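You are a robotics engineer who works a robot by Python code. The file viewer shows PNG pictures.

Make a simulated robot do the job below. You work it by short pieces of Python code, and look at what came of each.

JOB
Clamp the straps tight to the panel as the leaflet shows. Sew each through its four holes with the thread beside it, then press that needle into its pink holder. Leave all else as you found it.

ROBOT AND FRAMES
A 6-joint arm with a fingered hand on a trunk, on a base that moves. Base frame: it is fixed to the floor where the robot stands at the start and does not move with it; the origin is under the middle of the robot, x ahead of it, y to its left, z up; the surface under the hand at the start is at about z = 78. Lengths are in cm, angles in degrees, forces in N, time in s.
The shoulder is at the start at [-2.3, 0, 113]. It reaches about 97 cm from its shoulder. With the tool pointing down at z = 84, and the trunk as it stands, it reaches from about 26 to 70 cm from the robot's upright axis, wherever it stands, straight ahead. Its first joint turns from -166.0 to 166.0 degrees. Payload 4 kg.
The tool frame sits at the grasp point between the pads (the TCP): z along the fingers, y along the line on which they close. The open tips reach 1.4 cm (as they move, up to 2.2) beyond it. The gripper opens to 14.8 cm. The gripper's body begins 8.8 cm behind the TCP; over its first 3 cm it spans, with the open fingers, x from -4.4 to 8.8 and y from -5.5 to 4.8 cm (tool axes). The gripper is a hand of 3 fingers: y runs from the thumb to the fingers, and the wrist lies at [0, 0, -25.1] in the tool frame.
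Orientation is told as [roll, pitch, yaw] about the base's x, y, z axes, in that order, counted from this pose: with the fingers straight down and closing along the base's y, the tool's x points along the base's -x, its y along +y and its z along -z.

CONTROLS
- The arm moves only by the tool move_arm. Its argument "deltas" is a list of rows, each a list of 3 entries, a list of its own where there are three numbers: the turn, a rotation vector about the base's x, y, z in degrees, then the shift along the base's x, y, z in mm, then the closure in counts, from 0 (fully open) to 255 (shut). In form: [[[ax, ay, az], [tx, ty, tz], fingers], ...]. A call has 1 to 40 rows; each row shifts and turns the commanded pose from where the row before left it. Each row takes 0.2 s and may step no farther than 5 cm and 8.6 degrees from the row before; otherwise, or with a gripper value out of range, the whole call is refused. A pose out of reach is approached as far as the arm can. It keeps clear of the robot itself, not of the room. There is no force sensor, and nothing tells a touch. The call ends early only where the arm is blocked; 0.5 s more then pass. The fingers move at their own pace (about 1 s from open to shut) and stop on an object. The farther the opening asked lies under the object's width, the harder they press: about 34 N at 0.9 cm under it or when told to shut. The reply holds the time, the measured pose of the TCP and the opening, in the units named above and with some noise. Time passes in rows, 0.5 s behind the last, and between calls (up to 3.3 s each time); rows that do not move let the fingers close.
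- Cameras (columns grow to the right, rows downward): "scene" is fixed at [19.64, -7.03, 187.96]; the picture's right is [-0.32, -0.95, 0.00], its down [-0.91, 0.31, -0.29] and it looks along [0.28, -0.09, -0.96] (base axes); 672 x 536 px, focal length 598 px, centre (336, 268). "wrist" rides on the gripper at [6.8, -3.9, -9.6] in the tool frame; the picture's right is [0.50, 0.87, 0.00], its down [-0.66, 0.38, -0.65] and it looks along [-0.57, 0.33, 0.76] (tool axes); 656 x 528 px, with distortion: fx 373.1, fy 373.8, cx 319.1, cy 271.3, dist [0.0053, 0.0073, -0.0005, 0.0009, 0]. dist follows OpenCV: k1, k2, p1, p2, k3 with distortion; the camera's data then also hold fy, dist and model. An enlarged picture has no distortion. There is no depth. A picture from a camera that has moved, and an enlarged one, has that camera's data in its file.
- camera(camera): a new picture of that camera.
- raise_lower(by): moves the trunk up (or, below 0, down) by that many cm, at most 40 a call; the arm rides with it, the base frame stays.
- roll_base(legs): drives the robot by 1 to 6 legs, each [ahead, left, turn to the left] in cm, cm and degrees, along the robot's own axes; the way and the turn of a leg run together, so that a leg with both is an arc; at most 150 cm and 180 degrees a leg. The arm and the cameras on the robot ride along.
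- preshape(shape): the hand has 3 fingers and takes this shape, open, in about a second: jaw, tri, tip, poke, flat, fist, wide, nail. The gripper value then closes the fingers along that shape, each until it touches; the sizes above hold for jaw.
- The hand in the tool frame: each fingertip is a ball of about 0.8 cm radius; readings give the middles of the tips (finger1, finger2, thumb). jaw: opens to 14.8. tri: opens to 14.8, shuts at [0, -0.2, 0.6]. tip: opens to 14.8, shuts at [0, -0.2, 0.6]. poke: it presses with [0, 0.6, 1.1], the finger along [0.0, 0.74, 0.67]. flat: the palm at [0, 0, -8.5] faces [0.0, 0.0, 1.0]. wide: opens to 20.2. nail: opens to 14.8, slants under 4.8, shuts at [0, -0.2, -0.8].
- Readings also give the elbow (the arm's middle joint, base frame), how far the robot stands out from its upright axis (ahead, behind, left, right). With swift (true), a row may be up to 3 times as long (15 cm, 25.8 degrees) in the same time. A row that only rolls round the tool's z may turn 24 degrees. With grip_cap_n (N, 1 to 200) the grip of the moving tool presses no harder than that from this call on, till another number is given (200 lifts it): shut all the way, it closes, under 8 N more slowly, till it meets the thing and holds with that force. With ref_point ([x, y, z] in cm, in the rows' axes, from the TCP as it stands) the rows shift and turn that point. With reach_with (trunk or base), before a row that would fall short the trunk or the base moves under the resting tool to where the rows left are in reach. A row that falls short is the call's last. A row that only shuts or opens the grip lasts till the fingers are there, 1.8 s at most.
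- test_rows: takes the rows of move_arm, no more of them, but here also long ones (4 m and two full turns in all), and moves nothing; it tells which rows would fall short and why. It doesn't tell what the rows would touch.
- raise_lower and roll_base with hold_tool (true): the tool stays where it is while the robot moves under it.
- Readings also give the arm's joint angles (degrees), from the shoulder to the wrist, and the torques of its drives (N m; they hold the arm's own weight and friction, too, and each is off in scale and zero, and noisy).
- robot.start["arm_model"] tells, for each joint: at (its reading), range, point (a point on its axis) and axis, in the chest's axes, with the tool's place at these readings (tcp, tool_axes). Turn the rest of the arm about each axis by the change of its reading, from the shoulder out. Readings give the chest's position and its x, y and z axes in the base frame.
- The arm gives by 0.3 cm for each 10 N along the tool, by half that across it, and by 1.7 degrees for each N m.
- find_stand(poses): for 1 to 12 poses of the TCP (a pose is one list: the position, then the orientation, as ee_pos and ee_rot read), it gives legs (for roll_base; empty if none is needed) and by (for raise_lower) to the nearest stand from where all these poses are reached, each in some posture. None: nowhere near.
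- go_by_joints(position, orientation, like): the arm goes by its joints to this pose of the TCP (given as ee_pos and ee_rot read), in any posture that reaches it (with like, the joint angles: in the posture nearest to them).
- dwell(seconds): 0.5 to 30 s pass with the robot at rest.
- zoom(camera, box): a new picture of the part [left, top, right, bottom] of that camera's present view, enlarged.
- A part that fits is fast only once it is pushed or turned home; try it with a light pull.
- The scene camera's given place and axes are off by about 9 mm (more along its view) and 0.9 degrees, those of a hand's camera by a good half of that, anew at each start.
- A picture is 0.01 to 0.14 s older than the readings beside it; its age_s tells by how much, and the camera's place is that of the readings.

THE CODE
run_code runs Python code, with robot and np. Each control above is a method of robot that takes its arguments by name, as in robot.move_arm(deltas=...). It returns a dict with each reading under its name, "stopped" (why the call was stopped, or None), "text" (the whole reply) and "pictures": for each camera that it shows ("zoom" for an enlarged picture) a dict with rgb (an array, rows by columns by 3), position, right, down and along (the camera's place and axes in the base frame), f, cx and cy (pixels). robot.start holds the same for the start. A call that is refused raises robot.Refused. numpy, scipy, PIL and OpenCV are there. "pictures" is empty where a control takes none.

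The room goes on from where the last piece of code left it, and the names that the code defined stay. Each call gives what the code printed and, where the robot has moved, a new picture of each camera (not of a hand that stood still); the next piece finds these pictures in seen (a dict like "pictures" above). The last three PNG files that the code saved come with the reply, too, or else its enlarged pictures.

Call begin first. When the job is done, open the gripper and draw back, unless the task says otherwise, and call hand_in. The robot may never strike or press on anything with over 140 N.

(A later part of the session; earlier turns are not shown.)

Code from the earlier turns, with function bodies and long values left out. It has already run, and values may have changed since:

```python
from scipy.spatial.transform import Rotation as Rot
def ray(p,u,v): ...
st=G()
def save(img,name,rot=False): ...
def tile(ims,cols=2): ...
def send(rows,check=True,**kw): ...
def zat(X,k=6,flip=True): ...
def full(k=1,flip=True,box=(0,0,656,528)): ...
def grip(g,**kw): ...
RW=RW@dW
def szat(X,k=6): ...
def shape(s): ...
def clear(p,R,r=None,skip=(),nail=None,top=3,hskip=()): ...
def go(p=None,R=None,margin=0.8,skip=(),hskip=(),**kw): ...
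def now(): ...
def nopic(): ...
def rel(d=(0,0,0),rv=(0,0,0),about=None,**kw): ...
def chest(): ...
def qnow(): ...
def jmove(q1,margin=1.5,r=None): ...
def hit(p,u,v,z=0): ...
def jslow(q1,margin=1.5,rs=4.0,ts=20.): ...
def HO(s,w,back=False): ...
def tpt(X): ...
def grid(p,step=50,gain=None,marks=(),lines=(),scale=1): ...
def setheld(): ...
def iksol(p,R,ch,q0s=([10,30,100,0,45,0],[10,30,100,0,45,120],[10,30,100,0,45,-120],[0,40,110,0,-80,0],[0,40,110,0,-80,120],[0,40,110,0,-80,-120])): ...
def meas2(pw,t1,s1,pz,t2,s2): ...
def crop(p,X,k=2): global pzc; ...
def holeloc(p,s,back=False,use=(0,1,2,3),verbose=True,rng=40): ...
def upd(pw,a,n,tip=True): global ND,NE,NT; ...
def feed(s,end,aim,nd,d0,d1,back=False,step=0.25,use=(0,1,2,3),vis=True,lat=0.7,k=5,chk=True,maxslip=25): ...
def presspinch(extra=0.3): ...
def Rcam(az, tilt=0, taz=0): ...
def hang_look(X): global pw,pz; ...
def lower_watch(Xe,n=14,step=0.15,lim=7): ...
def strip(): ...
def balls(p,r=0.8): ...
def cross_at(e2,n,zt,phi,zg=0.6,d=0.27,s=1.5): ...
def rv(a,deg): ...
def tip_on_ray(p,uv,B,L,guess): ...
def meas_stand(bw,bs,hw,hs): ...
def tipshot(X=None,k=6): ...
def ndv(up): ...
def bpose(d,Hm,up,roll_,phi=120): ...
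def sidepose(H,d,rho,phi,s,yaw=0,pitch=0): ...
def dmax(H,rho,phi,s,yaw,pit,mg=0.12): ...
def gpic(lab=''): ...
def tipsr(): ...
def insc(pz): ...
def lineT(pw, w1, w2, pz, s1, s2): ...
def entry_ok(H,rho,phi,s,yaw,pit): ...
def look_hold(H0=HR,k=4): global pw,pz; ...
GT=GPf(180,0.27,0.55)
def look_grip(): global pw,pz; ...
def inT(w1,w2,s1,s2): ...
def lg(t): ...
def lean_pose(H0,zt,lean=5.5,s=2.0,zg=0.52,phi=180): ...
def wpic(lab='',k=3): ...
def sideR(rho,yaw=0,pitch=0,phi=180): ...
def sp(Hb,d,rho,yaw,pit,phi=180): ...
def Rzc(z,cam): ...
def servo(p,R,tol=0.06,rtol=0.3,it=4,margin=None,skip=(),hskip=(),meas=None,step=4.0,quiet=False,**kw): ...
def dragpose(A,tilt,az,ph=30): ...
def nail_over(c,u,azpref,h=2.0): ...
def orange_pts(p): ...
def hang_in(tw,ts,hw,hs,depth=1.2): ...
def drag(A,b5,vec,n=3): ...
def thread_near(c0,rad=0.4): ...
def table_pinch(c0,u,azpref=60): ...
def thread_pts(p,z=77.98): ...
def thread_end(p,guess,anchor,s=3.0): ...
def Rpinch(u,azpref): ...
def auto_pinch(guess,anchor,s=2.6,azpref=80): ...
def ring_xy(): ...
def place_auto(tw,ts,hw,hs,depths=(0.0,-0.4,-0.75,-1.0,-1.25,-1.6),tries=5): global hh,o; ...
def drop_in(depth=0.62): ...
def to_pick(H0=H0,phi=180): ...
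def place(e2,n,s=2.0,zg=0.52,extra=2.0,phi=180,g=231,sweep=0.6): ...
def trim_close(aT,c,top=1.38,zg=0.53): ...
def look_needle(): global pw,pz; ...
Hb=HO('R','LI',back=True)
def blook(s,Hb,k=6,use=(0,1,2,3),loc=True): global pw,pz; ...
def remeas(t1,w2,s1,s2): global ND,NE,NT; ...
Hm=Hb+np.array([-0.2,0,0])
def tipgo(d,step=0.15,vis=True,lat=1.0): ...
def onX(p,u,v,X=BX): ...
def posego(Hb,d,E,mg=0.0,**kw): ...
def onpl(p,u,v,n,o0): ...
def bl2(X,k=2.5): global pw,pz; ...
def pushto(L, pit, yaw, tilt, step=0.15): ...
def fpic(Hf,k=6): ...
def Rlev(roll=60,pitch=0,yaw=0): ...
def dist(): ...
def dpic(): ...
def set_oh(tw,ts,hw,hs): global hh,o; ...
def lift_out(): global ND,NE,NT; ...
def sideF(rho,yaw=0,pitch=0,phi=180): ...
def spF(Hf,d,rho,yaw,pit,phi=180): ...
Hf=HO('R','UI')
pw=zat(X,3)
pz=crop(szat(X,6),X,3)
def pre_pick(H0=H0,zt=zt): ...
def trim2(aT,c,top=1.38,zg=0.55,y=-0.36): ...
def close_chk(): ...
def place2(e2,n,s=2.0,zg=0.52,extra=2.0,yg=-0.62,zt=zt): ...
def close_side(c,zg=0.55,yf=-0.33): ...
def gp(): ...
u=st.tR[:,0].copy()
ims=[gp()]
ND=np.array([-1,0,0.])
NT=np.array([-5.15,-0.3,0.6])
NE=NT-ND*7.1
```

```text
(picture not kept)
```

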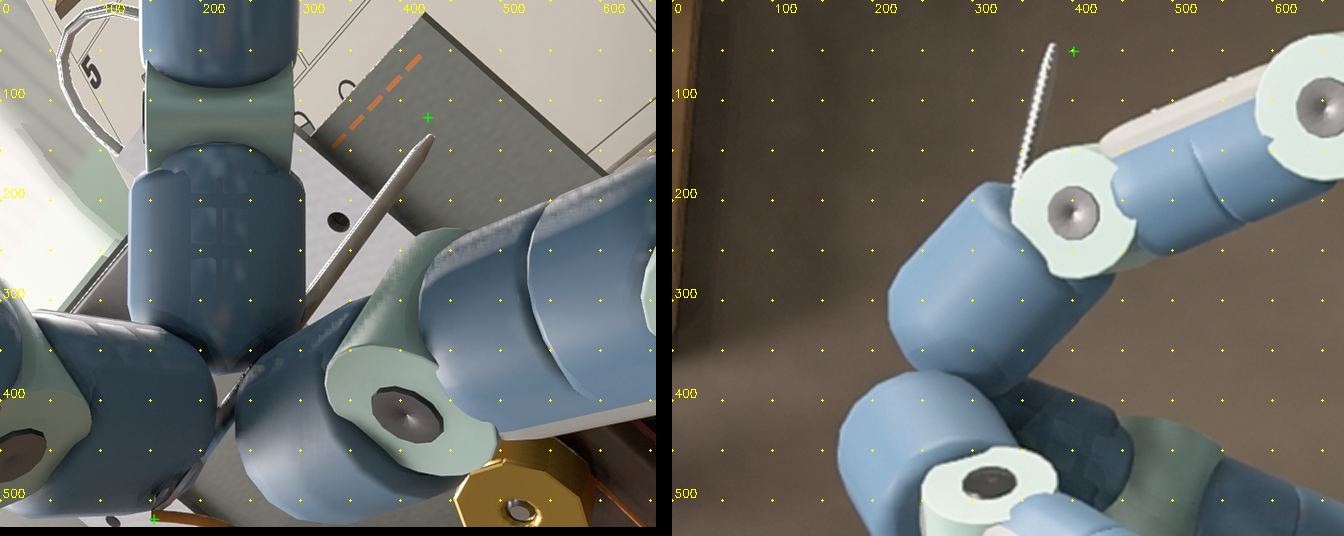

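```python
a,n=meas2(pw,(431,136),(305,312),pz,(380,45),(346,187)); upd(pw,a,n); print(NT.round(2),ND.round(3))
for rho in (-20,-10,0,8):
    print(rho,[clear(*spF(Hf,d,rho,0,pit),r=0.95,top=1,hskip=('held',))[0] for d,pit in ((1.0,2),(1.75,6),(1.75,11))])
def flook(s,H,k=6,use=(0,1,2,3),loc=True):
    global pw,pz
    X=H+[-0.3,0,0]; pw=zat(X,k)
    if loc: pw=holeloc(pw,s,False,use=use)
    T=lambda v:pw['tp']+pw['tR']@v; feed.off=pw['tp']-st.tp
    mk=[T(NT)]+[HO(s,h_) for h_ in('UO','UI','LO','LI')]; pz=crop(szat(T(NT-ND*1),6),T(NT-ND*1),3); print('tip-hole',(T(NT)-H).round(2))
    nopic(); save(tile([grid(pw,gain=1.3,marks=mk),grid(pz,gain=1.3,marks=mk+[T(NT-ND*3)])]),'a.png')
p_,R_=spF(Hf,-0.6,0,0,3); go(p_+[-3,-2,1.5],R_,step=1,astep=3.5,quiet=True,margin=0.5); servo(p_,R_,step=0.5,it=2,margin=0.2); print(tipsr()); flook('R',Hf)
```

```text
end [ 57.526 -16.554 100.17 ] [0.014, 0.014] dir [ 0.987 -0.159 -0.032] | tool [-5.23 -0.38  0.94] [-0.998 -0.003  0.061]
[-5.23 -0.38  0.94] [-0.998 -0.003  0.061]
-20 [(1.28, 'PJ', 'f21'), (0.78, 'PJ', 'f21'), (0.91, 'PJ', 'f21')]
-10 [(1.45, 'SR', 'f21'), (1.06, 'SR', 'f21'), (1.21, 'PJ', 'f21')]
0 [(0.9, 'SR', 'f21'), (0.64, 'SR', 'f21'), (0.88, 'SR', 'f21')]
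8 [(0.42, 'SR', 'f21'), (0.12, 'SR', 'f21'), (0.44, 'SR', 'f21')]
servo 2 at [57.67 -7.86 99.69] err [ 0.05 -0.16 -0.08] [-0.08 -0.02 -0.18] w 0.66
([0.92, 0.86, 1.14], [0.45, 0.49, 0.63])
holeloc [ 0.074 -0.1    0.111] score 0.071 (-21, 10)
tip-hole [-0.58  0.07  0.14]
at 7384 s; pictures: scene, wrist, z.png, a.png
```

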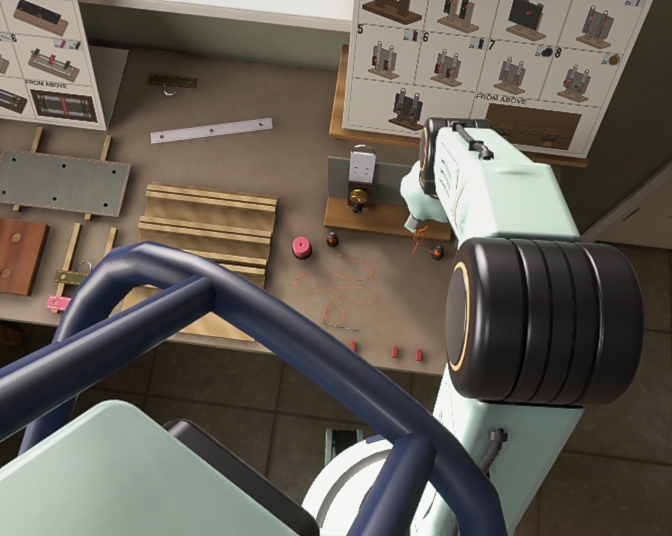

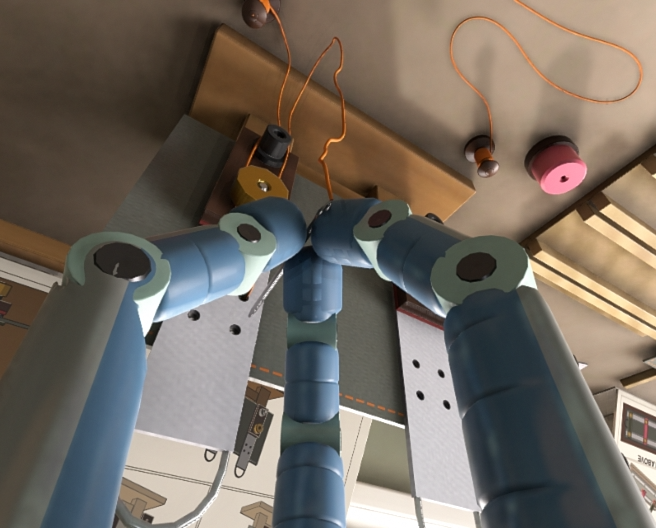

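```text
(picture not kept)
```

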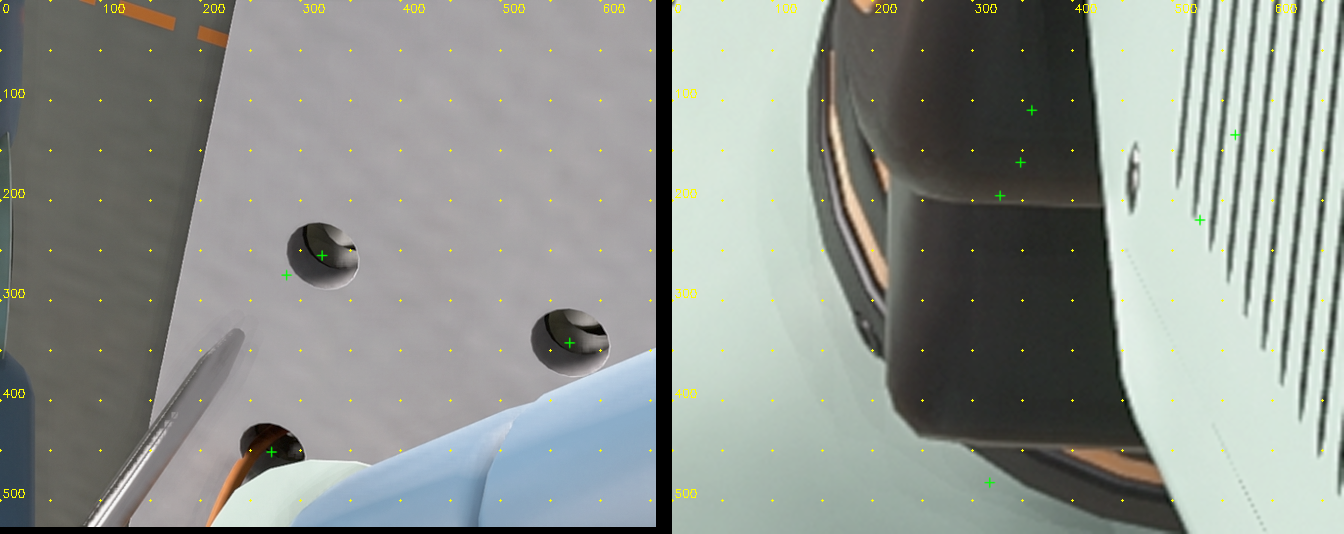

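```python
def tip_fix(uv,G=None,L=None):
    global NT,ND,NE
    G=NT-ND*(NT[0]/ND[0]) if G is None else G; L=np.linalg.norm(NT-G) if L is None else L
    o_,r=ray(pw,*uv); o_=pw['tR'].T@(o_-pw['tp']); r=pw['tR'].T@r; b=(o_-G)@r; disc=b*b-((o_-G)@(o_-G)-L*L); ts=[o_+r*(-b+s*np.sqrt(max(disc,0))) for s in(1,-1)]
    t=min(ts,key=lambda t:np.linalg.norm(t-NT)); NT=t; ND=(t-G)/np.linalg.norm(t-G); NE=NT-ND*7.1; setheld(); print('NT',NT.round(2),'ND',ND.round(3),'G',G.round(2))
tip_fix((241,330))
p_,R_=spF(Hf,-0.45,-4,0,3); print(clear(p_,R_,r=0.95,top=1,hskip=('held',))); servo(p_-feed.off,R_,step=0.3,it=1); print(tipsr()); flook('R',Hf,use=(0,1))
```

```text
NT [-5.16 -0.16  1.5 ] ND [-0.985  0.038  0.167] G [ 0.   -0.36  0.62]
[(2.56, 'SR', 'f21')]
servo 1 at [57.62 -7.93 99.49] err [ 0.13  0.06 -0.01] [0.17 0.   0.22] w 0.68
([0.86, 0.77, 1.14], [0.53, 0.39, 0.63])
holeloc [ 0.081 -0.111  0.08 ] score 0.095 (-22, 5)
tip-hole [-0.58 -0.09 -0.06]
at 7390 s; pictures: scene, wrist, z.png, a.png
```

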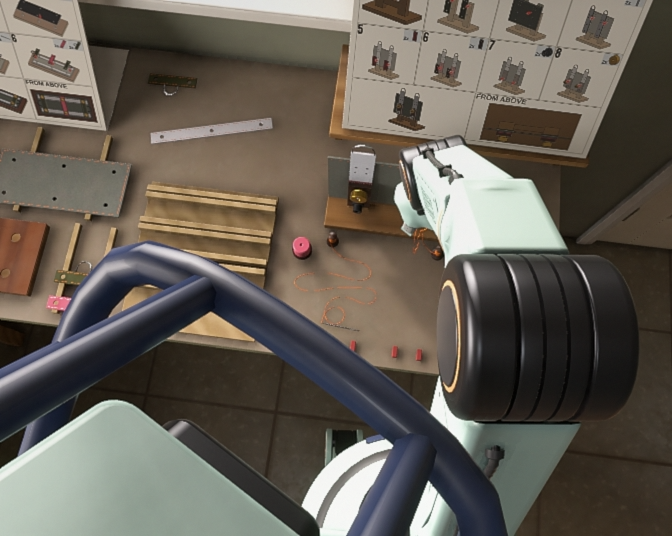

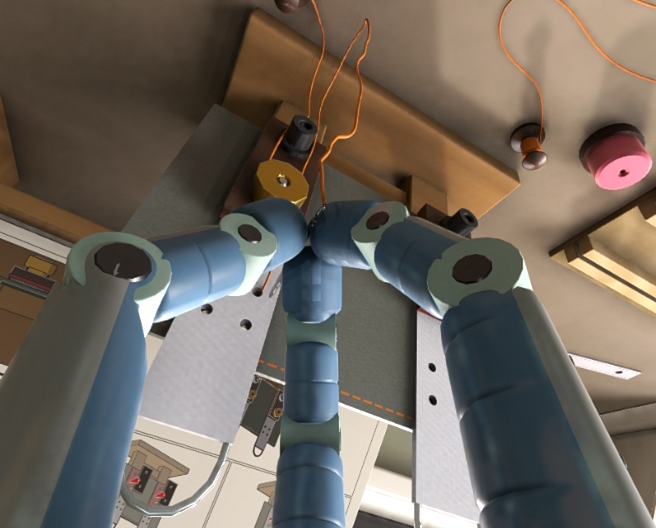

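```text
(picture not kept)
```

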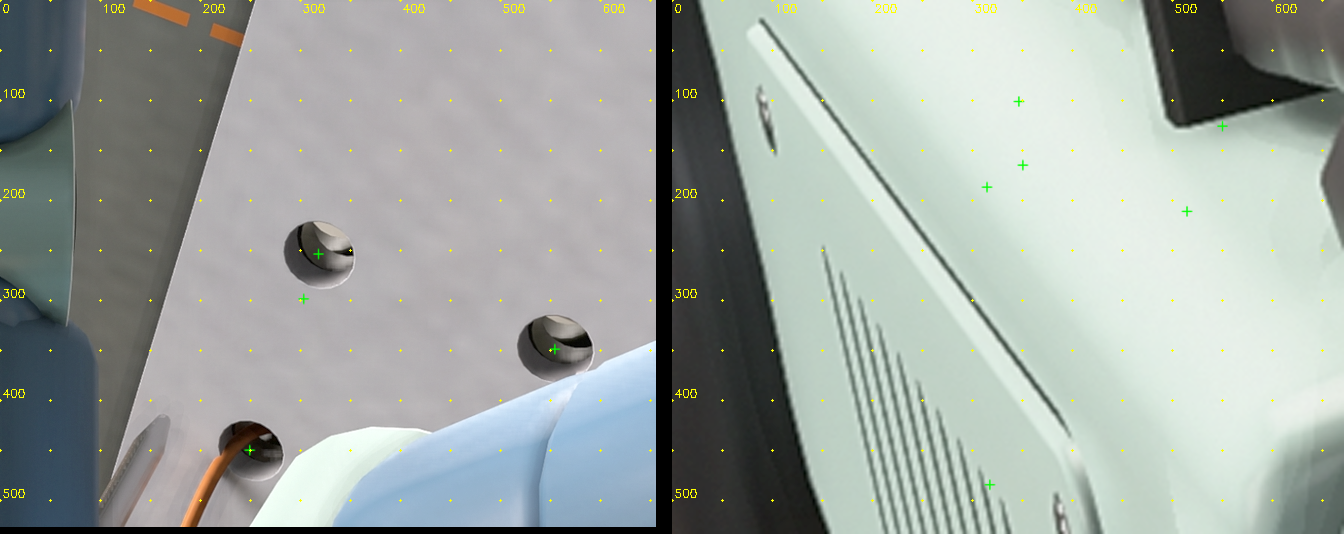

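```python
st.held=None; rel([-8,-3,-1],step=1.6); rel([0,-4,-7],step=1.6); now(); print(tipsr(),st.tp.round(1)); X=st.tp+[1,0,-3]; pw=zat(X,2); nopic(); save(grid(pw,gain=1.4),'a.png')
```

```text
([0.85, 0.77, 1.03], [0.45, 0.39, 0.52]) [ 49.7 -15.   91.5]
at 7398 s; pictures: scene, wrist, z.png, a.png
```

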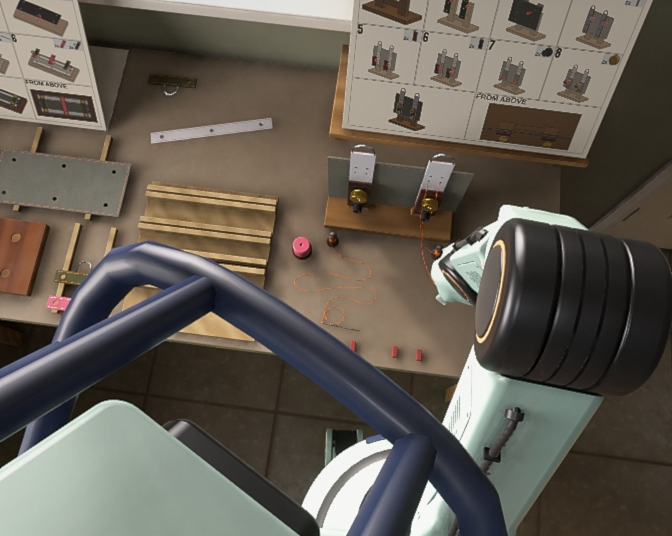

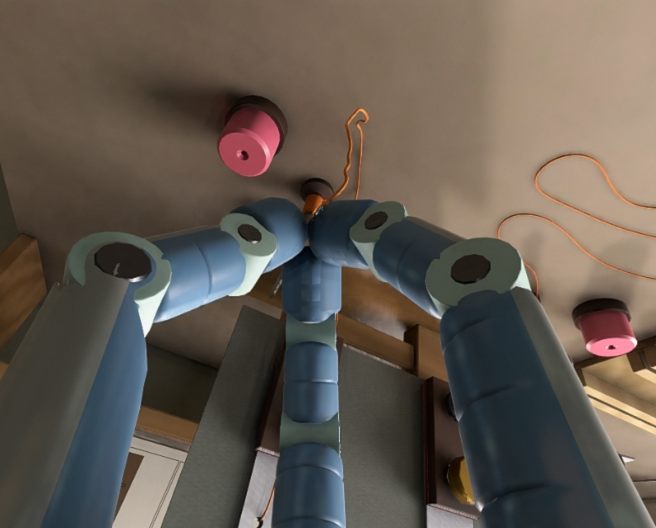

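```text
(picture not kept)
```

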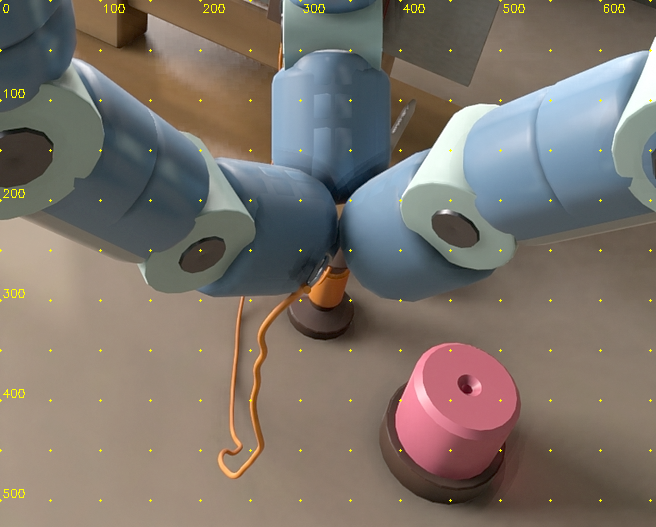

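```python
tip_fix((413,102)); X=tpt(NT); a=[grid(zat(X,6),gain=1.5,marks=[X])]; robot.dwell(seconds=3); now(); print(tipsr()); a.append(grid(zat(X,6),gain=1.5,marks=[X])); nopic(); save(tile(a),'a.png')
```

```text
NT [-4.73  0.52  2.7 ] ND [-0.902  0.169  0.397] G [ 0.   -0.36  0.62]
([0.85, 0.77, 1.03], [0.45, 0.39, 0.52])
at 7405 s; pictures: scene, wrist, z.png, a.png
```

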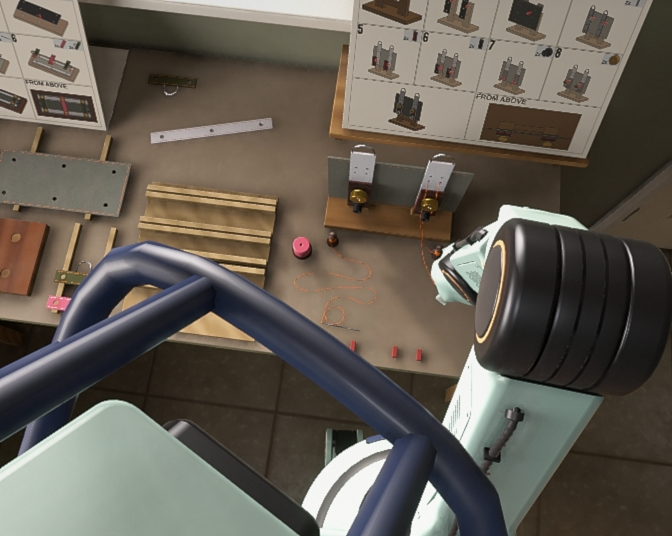

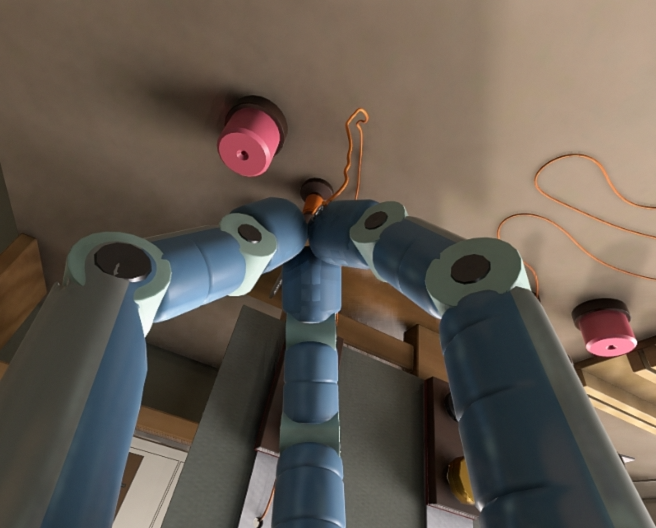

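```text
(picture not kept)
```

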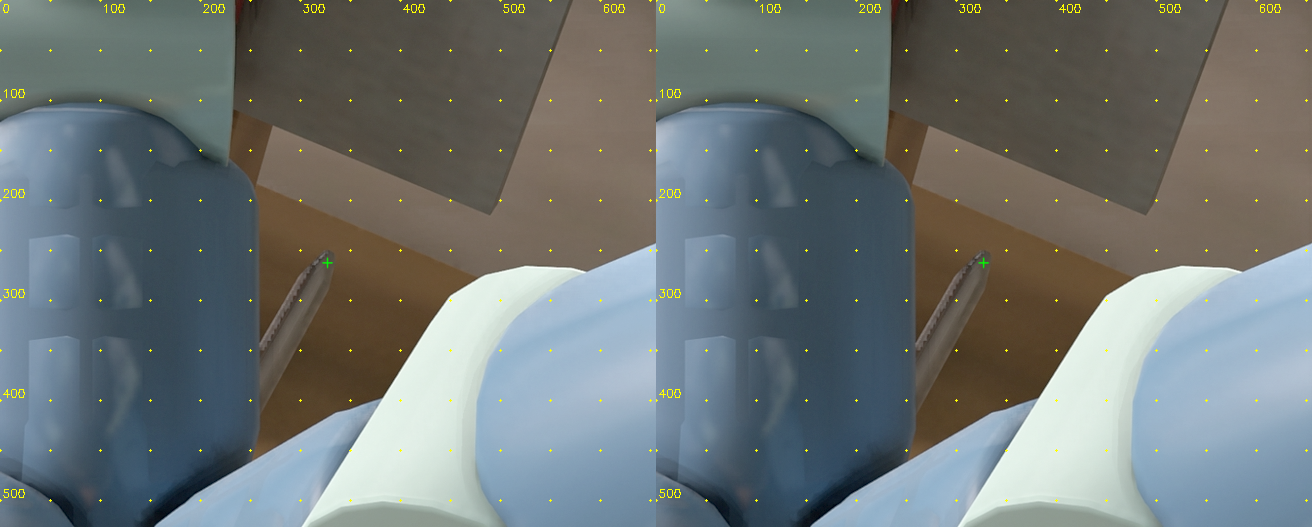

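```python
tip_fix((413,100)); print(qnow().round(0))
for rho in (-25,0,15,25,35):
    for d,pit in ((-2,0),(1.75,10)):
        p_,R_=spF(Hf,d,rho,0,pit); s_=[np.round(s[0]) for s in iksol(p_,R_,chest()) if s[0][4]>-5 or abs(s[0][3])<90]; print(rho,d,clear(p_,R_,r=0.9,top=1,hskip=('held',)),s_[:2])
```

```text
NT [-4.74  0.53  2.66] ND [-0.905  0.171  0.389] G [ 0.   -0.36  0.62]
[  6.  18. 141. -52.   4. -41.]
-25 -2 [(5.21, 'SR', 'f21')] [array([-21.,  16., 132., -71.,  37.,   0.])]
-25 1.75 [(1.51, 'SR', 'f2tip')] [array([-20.,  20., 132., -92.,  38.,  23.]), array([ -20.,   20.,  132.,   88.,  -38., -157.])]
0 -2 [(4.48, 'SR', 'f21')] [array([ -5.,   9., 136., -33.,   9., -41.])]
0 1.75 [(1.57, 'SR', 'f2tip')] [array([  -5.,   13.,  137., -142.,   10.,   67.]), array([  -5.,   13.,  137.,   38.,  -10., -113.])]
15 -2 [(4.41, 'SR', 'f21')] [array([   6.,    9.,  136.,   65.,   15., -142.])]
15 1.75 [(1.6, 'SR', 'f2tip')] [array([  6.,  13., 137., 119.,  17., 162.]), array([  6.,  13., 137., -61., -17., -18.])]
25 -2 [(4.41, 'SR', 'f21')] [array([  13.,   12.,  136.,   76.,   27., -155.])]
25 1.75 [(1.62, 'SR', 'f2tip')] [array([ 13.,  16., 136., 105.,  29., 174.]), array([ 13.,  16., 136., -75., -29.,  -6.])]
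35 -2 [(4.41, 'SR', 'f21')] [array([  19.,   16.,  135.,   80.,   39., -160.])]
35 1.75 [(1.63, 'SR', 'f21')] [array([ 19.,  20., 134.,  98.,  41., 178.]), array([ 19.,  20., 134., -82., -41.,  -2.])]
at 7405 s; pictures: none, as the robot has not moved
```

```python
p_,R_=spF(Hf,-3,28,0,2); sol=[np.array(s[0]) for s in iksol(p_,R_,chest()) if s[0][4]<0 and s[0][3]<0]; print(np.round(sol)); q1=sol[0]
jslow(q1); now(); print(tipsr(),(st.tp-p_).round(2)); X=tpt(NT-ND*1.5); pw=zat(X,4); pz=crop(szat(X,6),X,2); mk=[tpt(NT),tpt(NE)]
nopic(); save(tile([grid(pw,gain=1.3,marks=mk),grid(pz,gain=1.3,marks=mk)]),'a.png')
```

```text
[[ 16.  12. 139. -95. -31.  14.]]
t 7411.0 W [54.62 -8.53 99.53] [ 31.8 -17.1 -20.6] w 0.62 J [16, 12, 139, -94, -31, 12]
([0.85, 0.77, 1.03], [0.45, 0.39, 0.52]) [-0.53 -0.08 -0.16]
at 7412 s; pictures: scene, wrist, z.png, a.png
```

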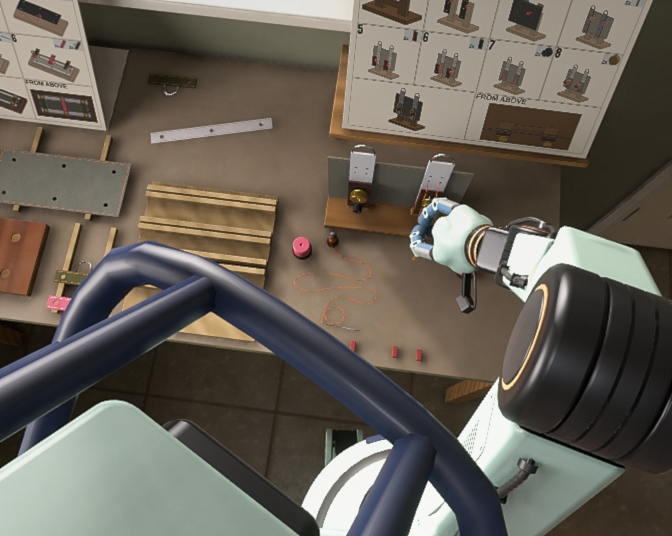

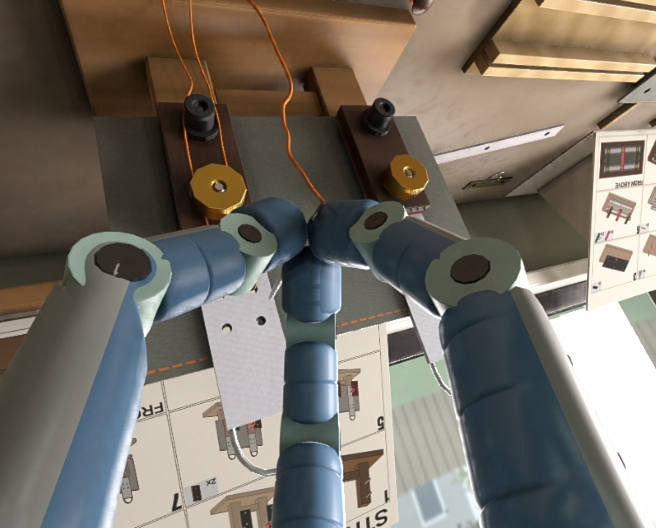

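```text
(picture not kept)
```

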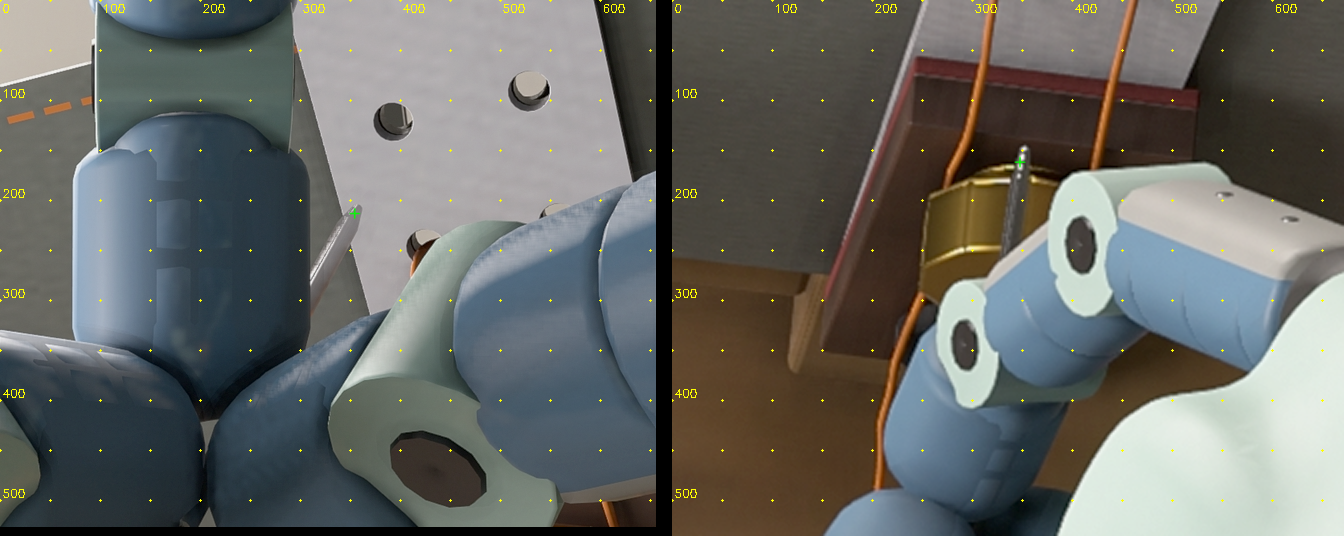

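```python
pw=holeloc(pw,'R',False,use=(0,1)); feed.off=pw['tp']-st.tp
a,n=meas2(pw,(360,206),(311,290),pz,(352,147),(338,253)); upd(pw,a,n); print('at grip',(NT-ND*NT[0]/ND[0]).round(2))
p_,R_=spF(Hf,-0.4,28,0,2); servo(p_-feed.off,R_,step=0.4,it=2,margin=0.2); print(tipsr()); flook('R',Hf,use=(0,1))
```

```text
holeloc [ 0.045 -0.057  0.097] score 0.101 (-4, 10)
end [60.284 -8.526 99.163] [0.039, 0.039] dir [ 0.998 -0.03   0.052] | tool [-4.87  0.56  2.7 ] [-0.919  0.155  0.363]
at grip [ 0.   -0.27  0.78]
servo 2 at [57.6  -8.51 99.77] err [0.02 0.09 0.02] [0.15 0.08 0.19] w 0.62
([0.85, 0.77, 1.03], [0.45, 0.39, 0.52])
holeloc [ 0.088 -0.015  0.092] score 0.099 (0, 15)
tip-hole [-0.38 -0.07 -0.04]
at 7420 s; pictures: scene, wrist, z.png, a.png
```

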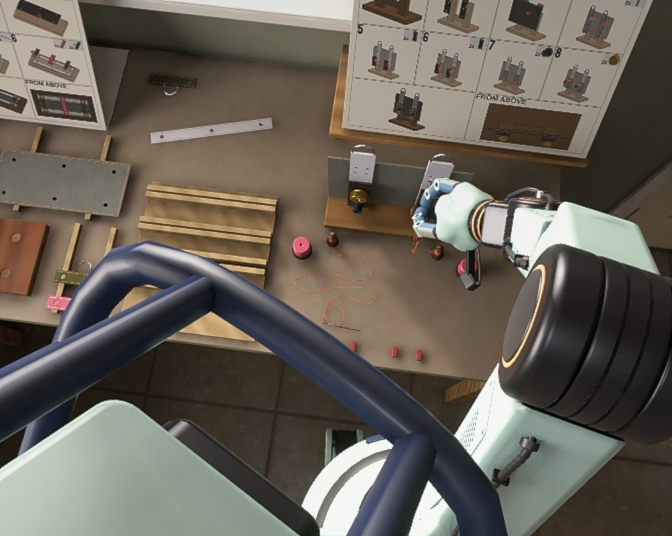

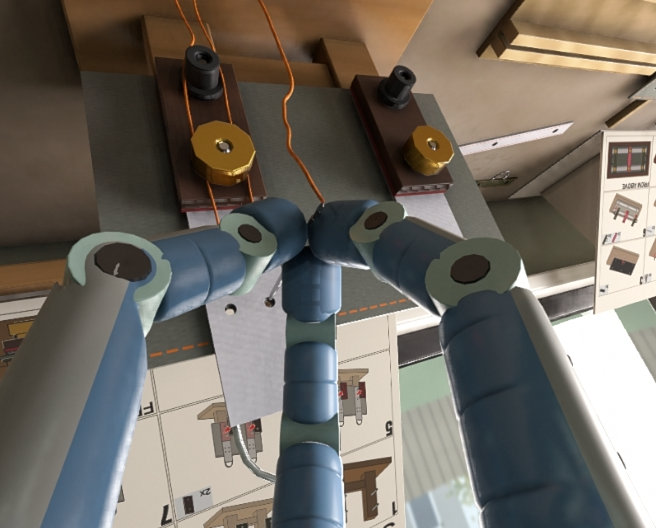

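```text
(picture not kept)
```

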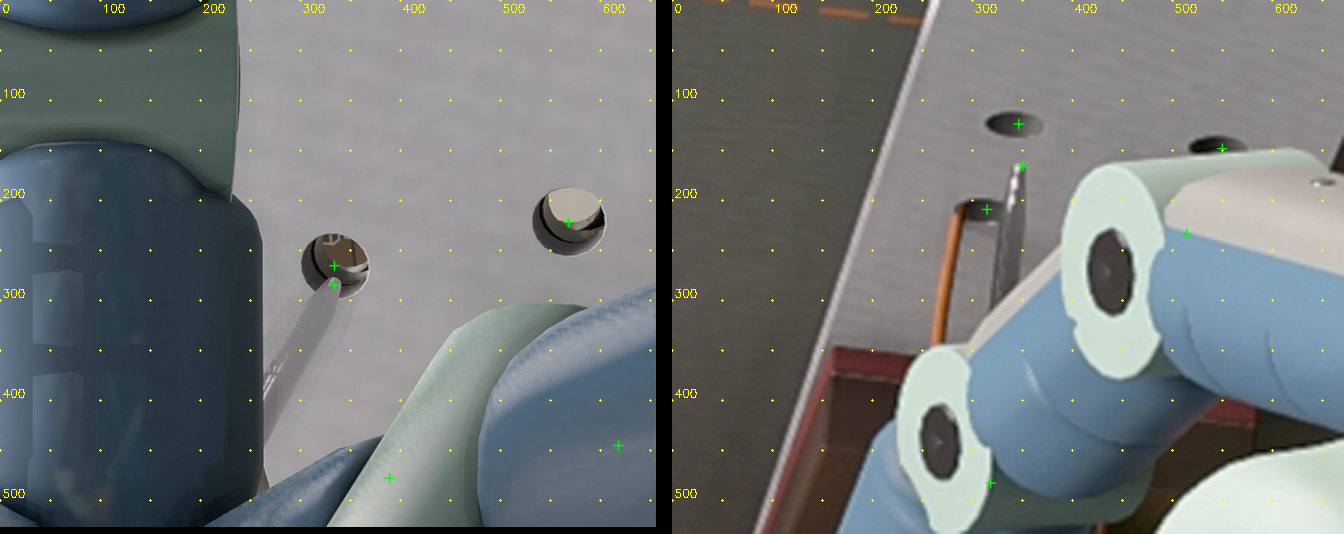

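```python
print('Hm-Hb',(Hm-Hb).round(2) if 'Hm' in globals() else None)
def ftip(d,step=0.12,lat=0.8,use=(0,1),off=(0,0)):
    nd=st.tR@ND; aim=Hf+np.array([0.3,off[0],off[1]])+nd*(d-0.3); e=aim-(st.tp+feed.off+st.tR@NT); ax=nd*(e@nd); rel(ax+(e-ax)*lat,step=step); now()
    p=zat(Hf+[-0.3,0,0],6); q=holeloc(p,'R' if Hf[1]<-3 else 'L',False,use=use,verbose=False); o_=q['tp']-st.tp
    if np.linalg.norm(o_-feed.off)<0.15: feed.off=o_
    T=lambda v:q['tp']+q['tR']@v
    print('d',d,(st.tp+feed.off+st.tR@NT-Hf).round(2),tipsr()); return grid(q,gain=1.3,marks=[T(NT),T(NT-ND*1.5),T(NT-ND*2.2)])[130:460,160:490]
ims=[ftip(d) for d in (0.0,0.35,0.7,1.05)]; nopic(); save(tile(ims,4),'a.png')
```

```text
Hm-Hb [-0.2  0.   0. ]
d 0.0 [ 0.09 -0.02  0.14] ([0.85, 0.77, 1.03], [0.45, 0.39, 0.52])
d 0.35 [ 0.22 -0.07  0.04] ([0.85, 0.77, 1.03], [0.45, 0.39, 0.52])
d 0.7 [ 0.8  -0.1   0.04] ([0.85, 0.77, 1.03], [0.45, 0.39, 0.52])
d 1.05 [ 0.99  0.09 -0.07] ([0.85, 0.77, 1.03], [0.45, 0.39, 0.52])
at 7432 s; pictures: scene, wrist, z.png, a.png
```

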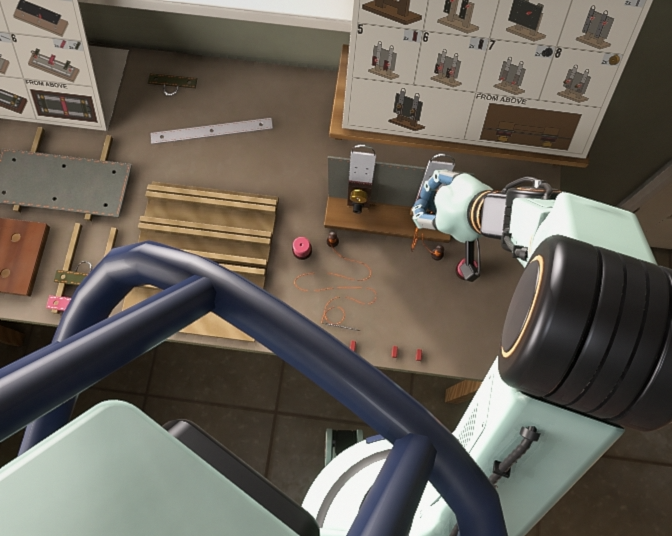

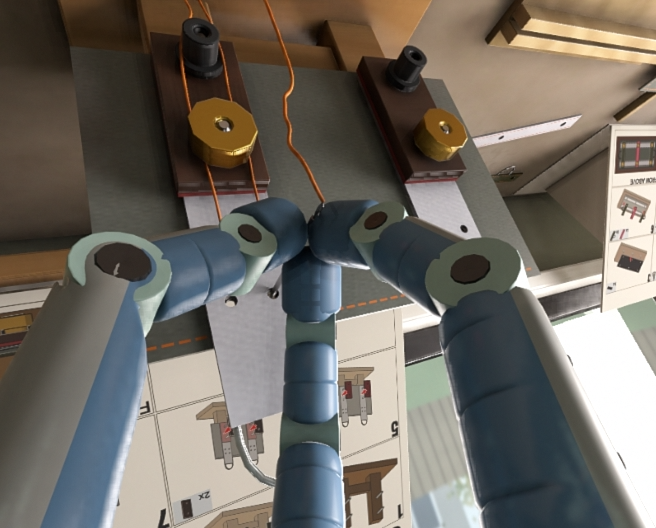

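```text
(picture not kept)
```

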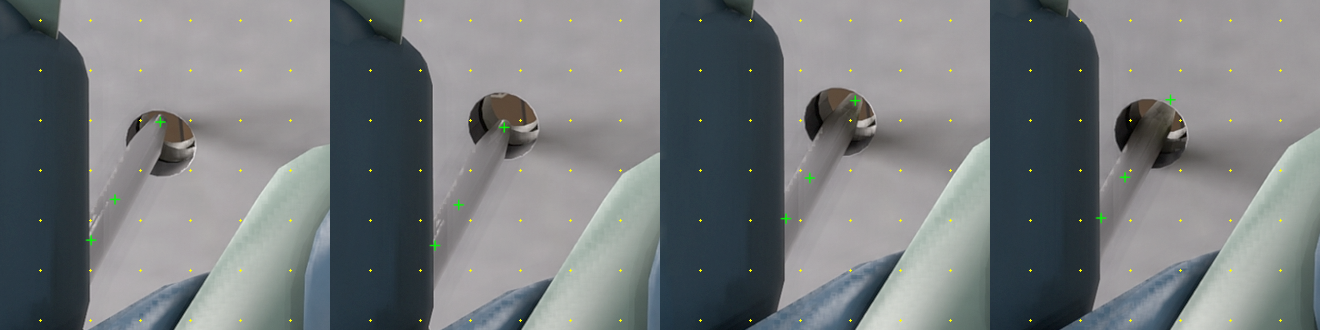

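```python
def posegoF(Hf,d,E,mg=0.0):
    p_,R_=spF(Hf,d,*E); c=clear(p_,R_,r=0.95,top=1,hskip=('held',))[0]; assert c[0]>=mg,c
    rv_=Rot.from_matrix(R_@st.tR.T).as_rotvec(degrees=True); n_=int(np.ceil(np.linalg.norm(rv_)/1.5))+1; P0=st.tp+feed.off; R0_=st.tR; loc=NT-ND*max(d-0.45,0); c0=P0+R0_@loc; c1=p_+R_@loc; rows=[]; prev=P0
    for k in range(1,n_+1):
        Rk=Rot.from_rotvec(rv_*k/n_,degrees=True).as_matrix()@R0_; pk=c0+(c1-c0)*k/n_-Rk@loc; rows.append([list(RW@(rv_/n_)),list(RW@(pk-prev)*10),st.g]); prev=pk
    send(rows); now(); print(c,(st.tp+feed.off+st.tR@NT-Hf).round(2),tipsr())
ims=[ftip(d) for d in (1.4,1.72)]; posegoF(Hf,1.75,(28,0,7)); ims.append(ftip(1.75)); posegoF(Hf,1.75,(28,0,11)); ims.append(ftip(1.75,lat=0.5)); nopic(); save(tile(ims,4),'a.png'); save(fpic(Hf+[0.5,0,0]),'b.png')
```

```text
d 1.4 [ 1.36  0.13 -0.02] ([1.2, 1.02, 1.05], [0.62, 0.56, 0.59])
d 1.72 [ 1.67  0.03 -0.03] ([1.2, 1.02, 1.05], [0.62, 0.56, 0.59])
(1.37, 'SR', 'f21') [1.72 0.08 0.  ] ([1.2, 1.02, 1.05], [0.62, 0.56, 0.59])
d 1.75 [ 1.74 -0.01  0.22] ([1.2, 1.02, 1.05], [0.62, 0.56, 0.59])
(1.73, 'SR', 'f2tip') [ 1.84 -0.1   0.52] ([1.2, 1.02, 1.05], [0.62, 0.56, 0.59])
d 1.75 [ 1.7  -0.07  0.26] ([1.2, 1.02, 1.05], [0.62, 0.56, 0.59])
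at 7448 s; pictures: scene, wrist, z.png, a.png, b.png
```

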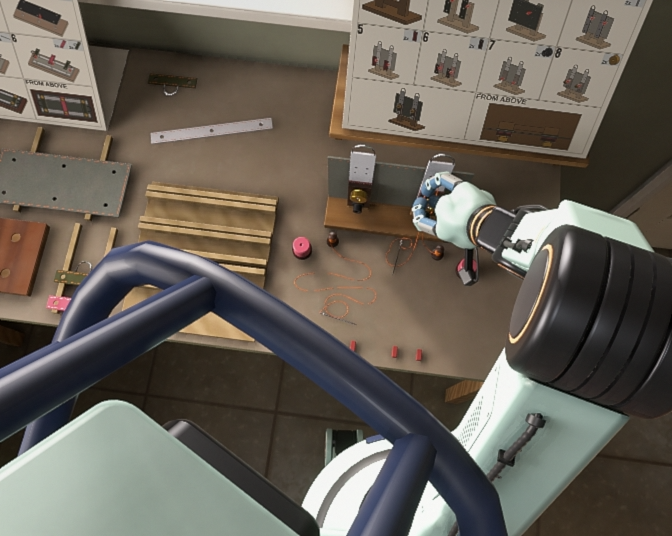

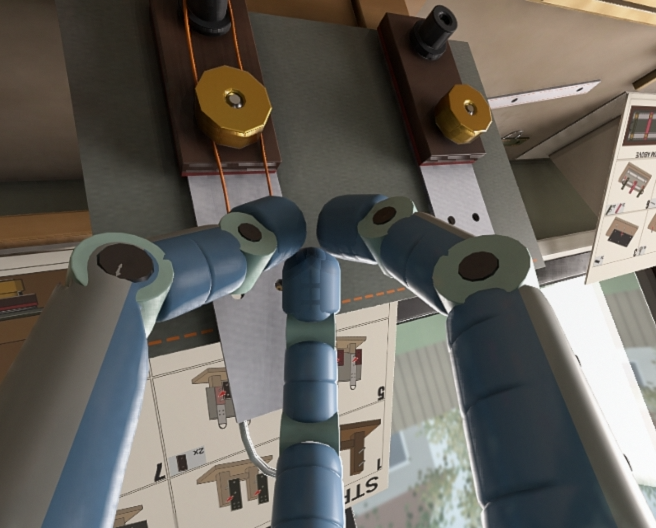

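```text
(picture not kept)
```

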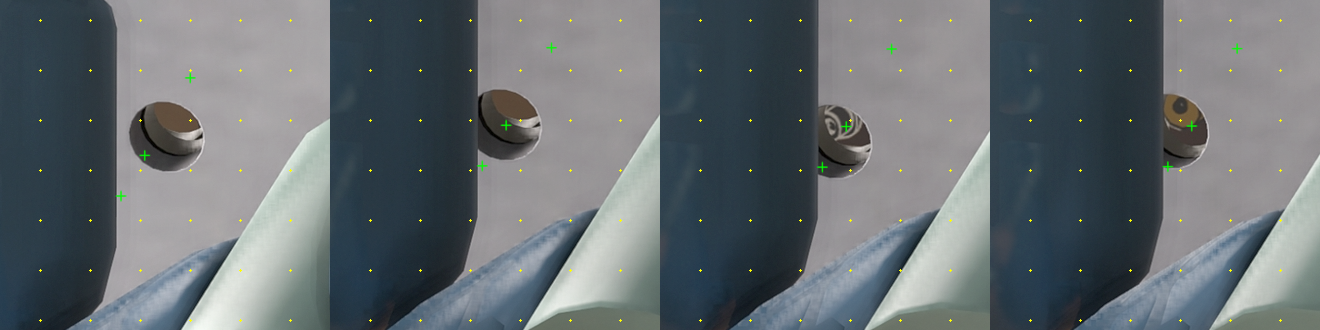

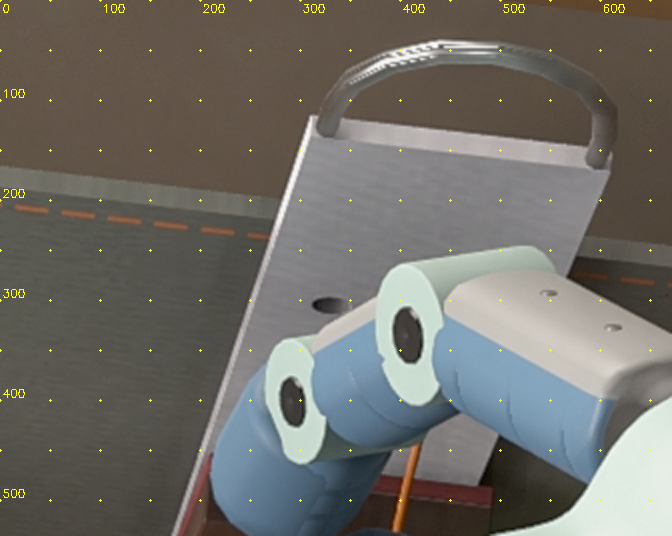

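```python
st.held=None
rel([-4,-2,4],step=1.5); now(); jmove(np.array([5,8,125,0,40,-10.])); shape('nail'); grip(215,grip_cap_n=5); go([49,-10,92],Rcam(120),quiet=True); now()
p=full(); q=szat(np.array([55,-6,78]),4); nopic(); save(tile([grid(p,gain=1.3),grid(q,gain=1.3)]),'a.png')
```

```text
t 7456.8 W [ 52.12 -12.96 102.9 ] [  1.3  -0.8 -83. ] w 0.49 J [5, 8, 125, 0, 41, -9]
at 7463 s; pictures: scene, wrist, z.png, a.png
```

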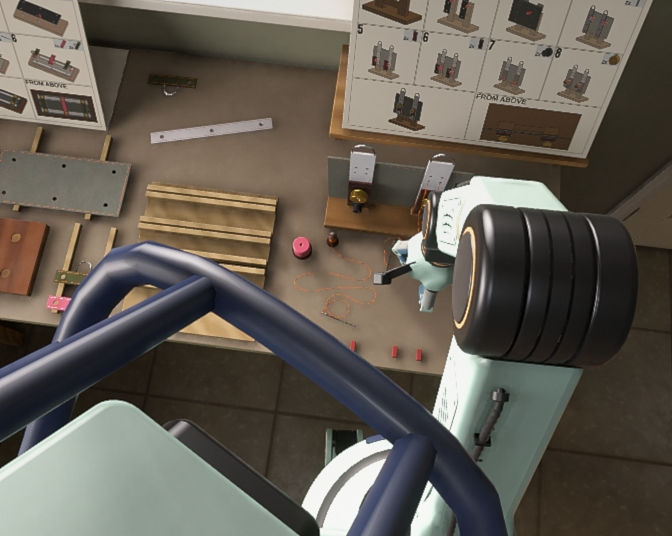

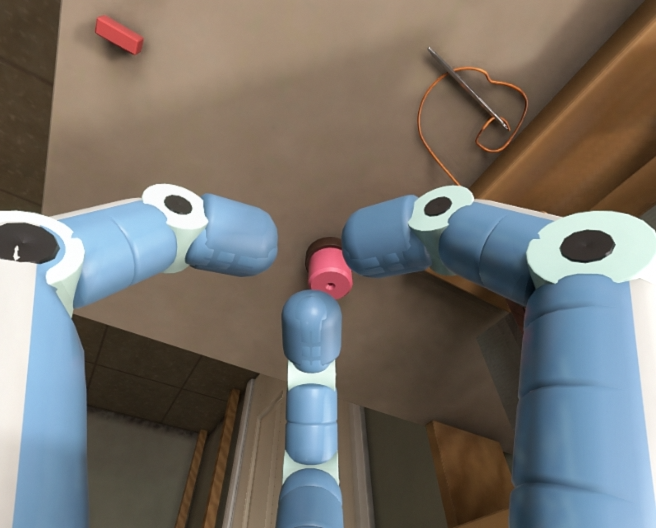

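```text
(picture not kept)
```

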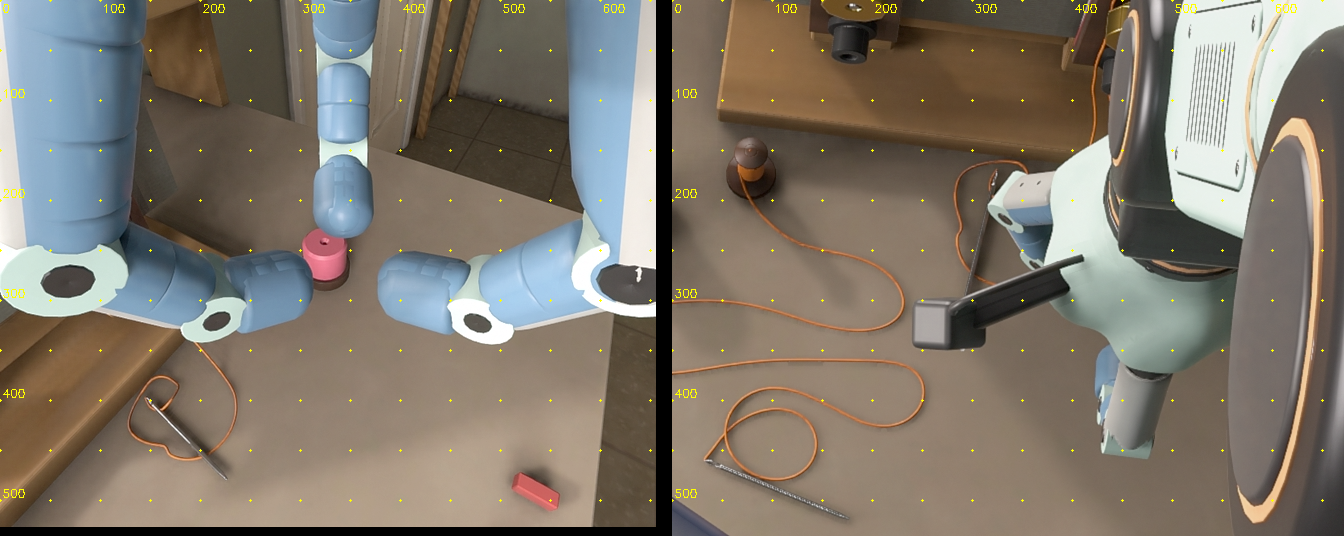

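```python
tp_=hit(p,227,478,78.0); ey=hit(p,147,399,78.0); print(tp_.round(2),ey.round(2))
def nip_drag(tp_,ey,s,vec,azpref=100):
    u=(tp_-ey)/np.linalg.norm(tp_-ey); c=tp_-u*s; R_,g_=Rpinch(u,azpref); grip(224,grip_cap_n=5)
    go(np.r_[c[:2],83]-R_@g_,R_,quiet=True,margin=0.4); now(); d=c-tpt(g_); cl=clear(st.tp+[d[0],d[1],78-st.tp[2]],st.tR,skip=('table',)); assert cl[0][0]>0.2,cl
    rel([d[0],d[1],78.7-st.tp[2]],step=1.0); now(); d=c-tpt(g_); rel([d[0]*0.8,d[1]*0.8,-0.1],step=0.3); now(); a0=grid(zat(c,3),gain=1.3,marks=[c])
    presspinch(0.25); rel([0,0,0.55],step=0.3); rel(vec,step=0.8); now(); a1=grid(zat(st.tp-u*3,1.6),gain=1.3); grip(215); rel([0,0,6],step=2); now(); return [a0,a1]
ims=nip_drag(tp_,ey,0.9,[-7.5,-4,0]); p=full(); nopic(); save(tile(ims+[grid(p,gain=1.3)],2),'a.png')
```

```text
[52.62 -3.97 78.  ] [59.54 -4.78 78.  ]
[53.51 -3.84 78.07]
[53.38 -3.89 78.02] [ 1.1 -0.4 14.1]
[53.52 -3.87 77.9 ] [[0.82, 0.44, -1.0], [-0.49, 0.3, -0.93], [-0.07, -1.24, -0.94]]
Traceback (most recent call last):
  File "code39", line 12, in rel
    kw.setdefault('quiet',True); return mv(p+d,Q@R,**kw)
                                        ~~^^^^^^^^^^^^^^
  File "code12", line 3, in mv
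    return move(None if pW is None else w2b(pW), None if RWt is None else RW@RWt, **kw)
  File "code6", line 18, in move
    r=send(rows_to(st.p,st.R,p,R,g,step,astep,n),**kw)
  File "code18", line 11, in send
    if 'every row is in reach' not in t: raise RuntimeError(t)
                                         ^^^^^^^^^^^^^^^^^^^^^
RuntimeError: would fall short: row 11 (row 11: the arm can't take that pose from this posture; short by 0.8 cm and 0.0 degrees; another posture of the arm reaches the last pose; with reach_with the robot looks for a place from which the rows are in reach)
fingertips at the last pose, as now bent (base frame): [[38.8, -27.3, 79.2], [37.7, -27.7, 79.0], [37.4, -26.3, 79.1]]
at 7481 s; pictures: scene, wrist, 10527_zoom.png
```

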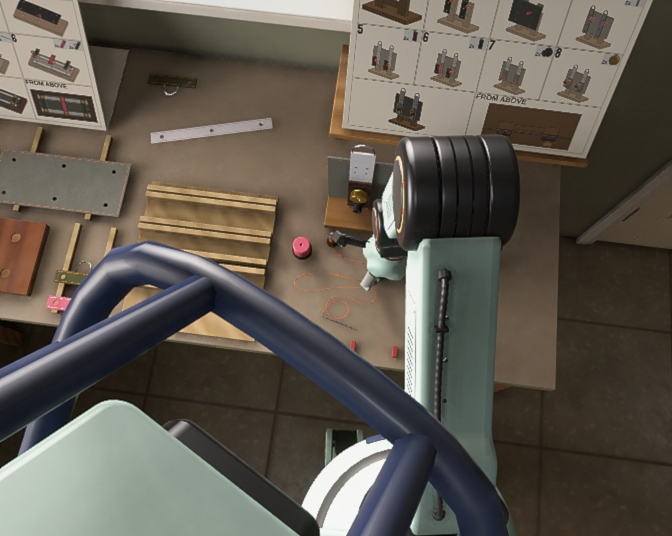

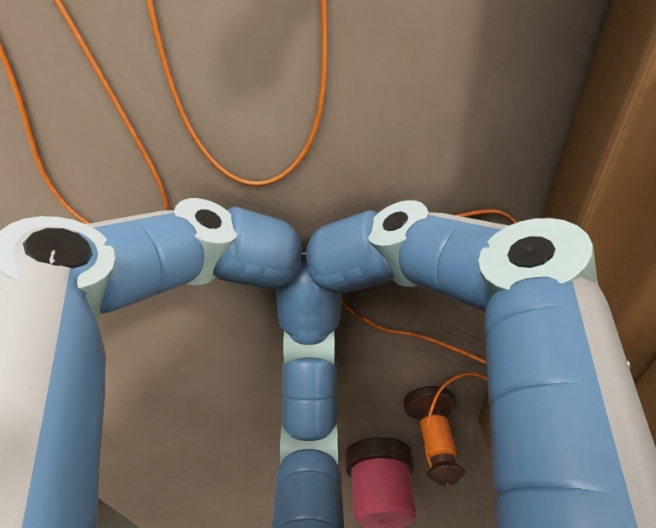

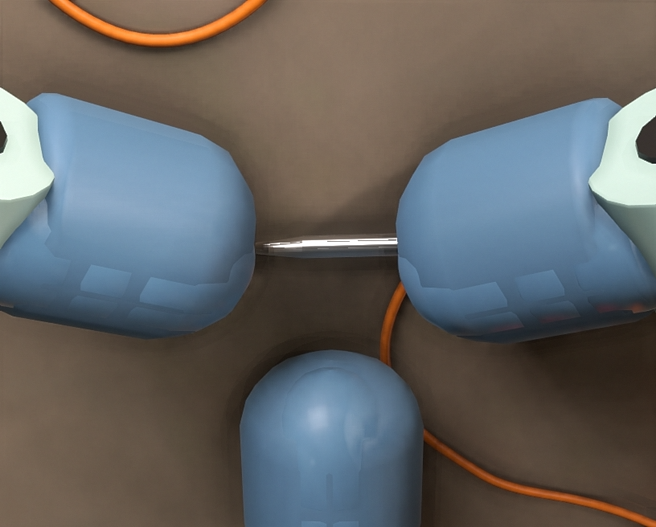

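```python
rel([-5.5,-5,0],step=0.8); now(); a1=grid(zat(st.tp+[3,1,0],1.5),gain=1.3); grip(215); rel([0,0,6],step=2); now(); p=full(); nopic(); save(tile([a1,grid(p,gain=1.3)],2),'a.png')
```

```text
at 7491 s; pictures: scene, wrist, z.png, a.png
```

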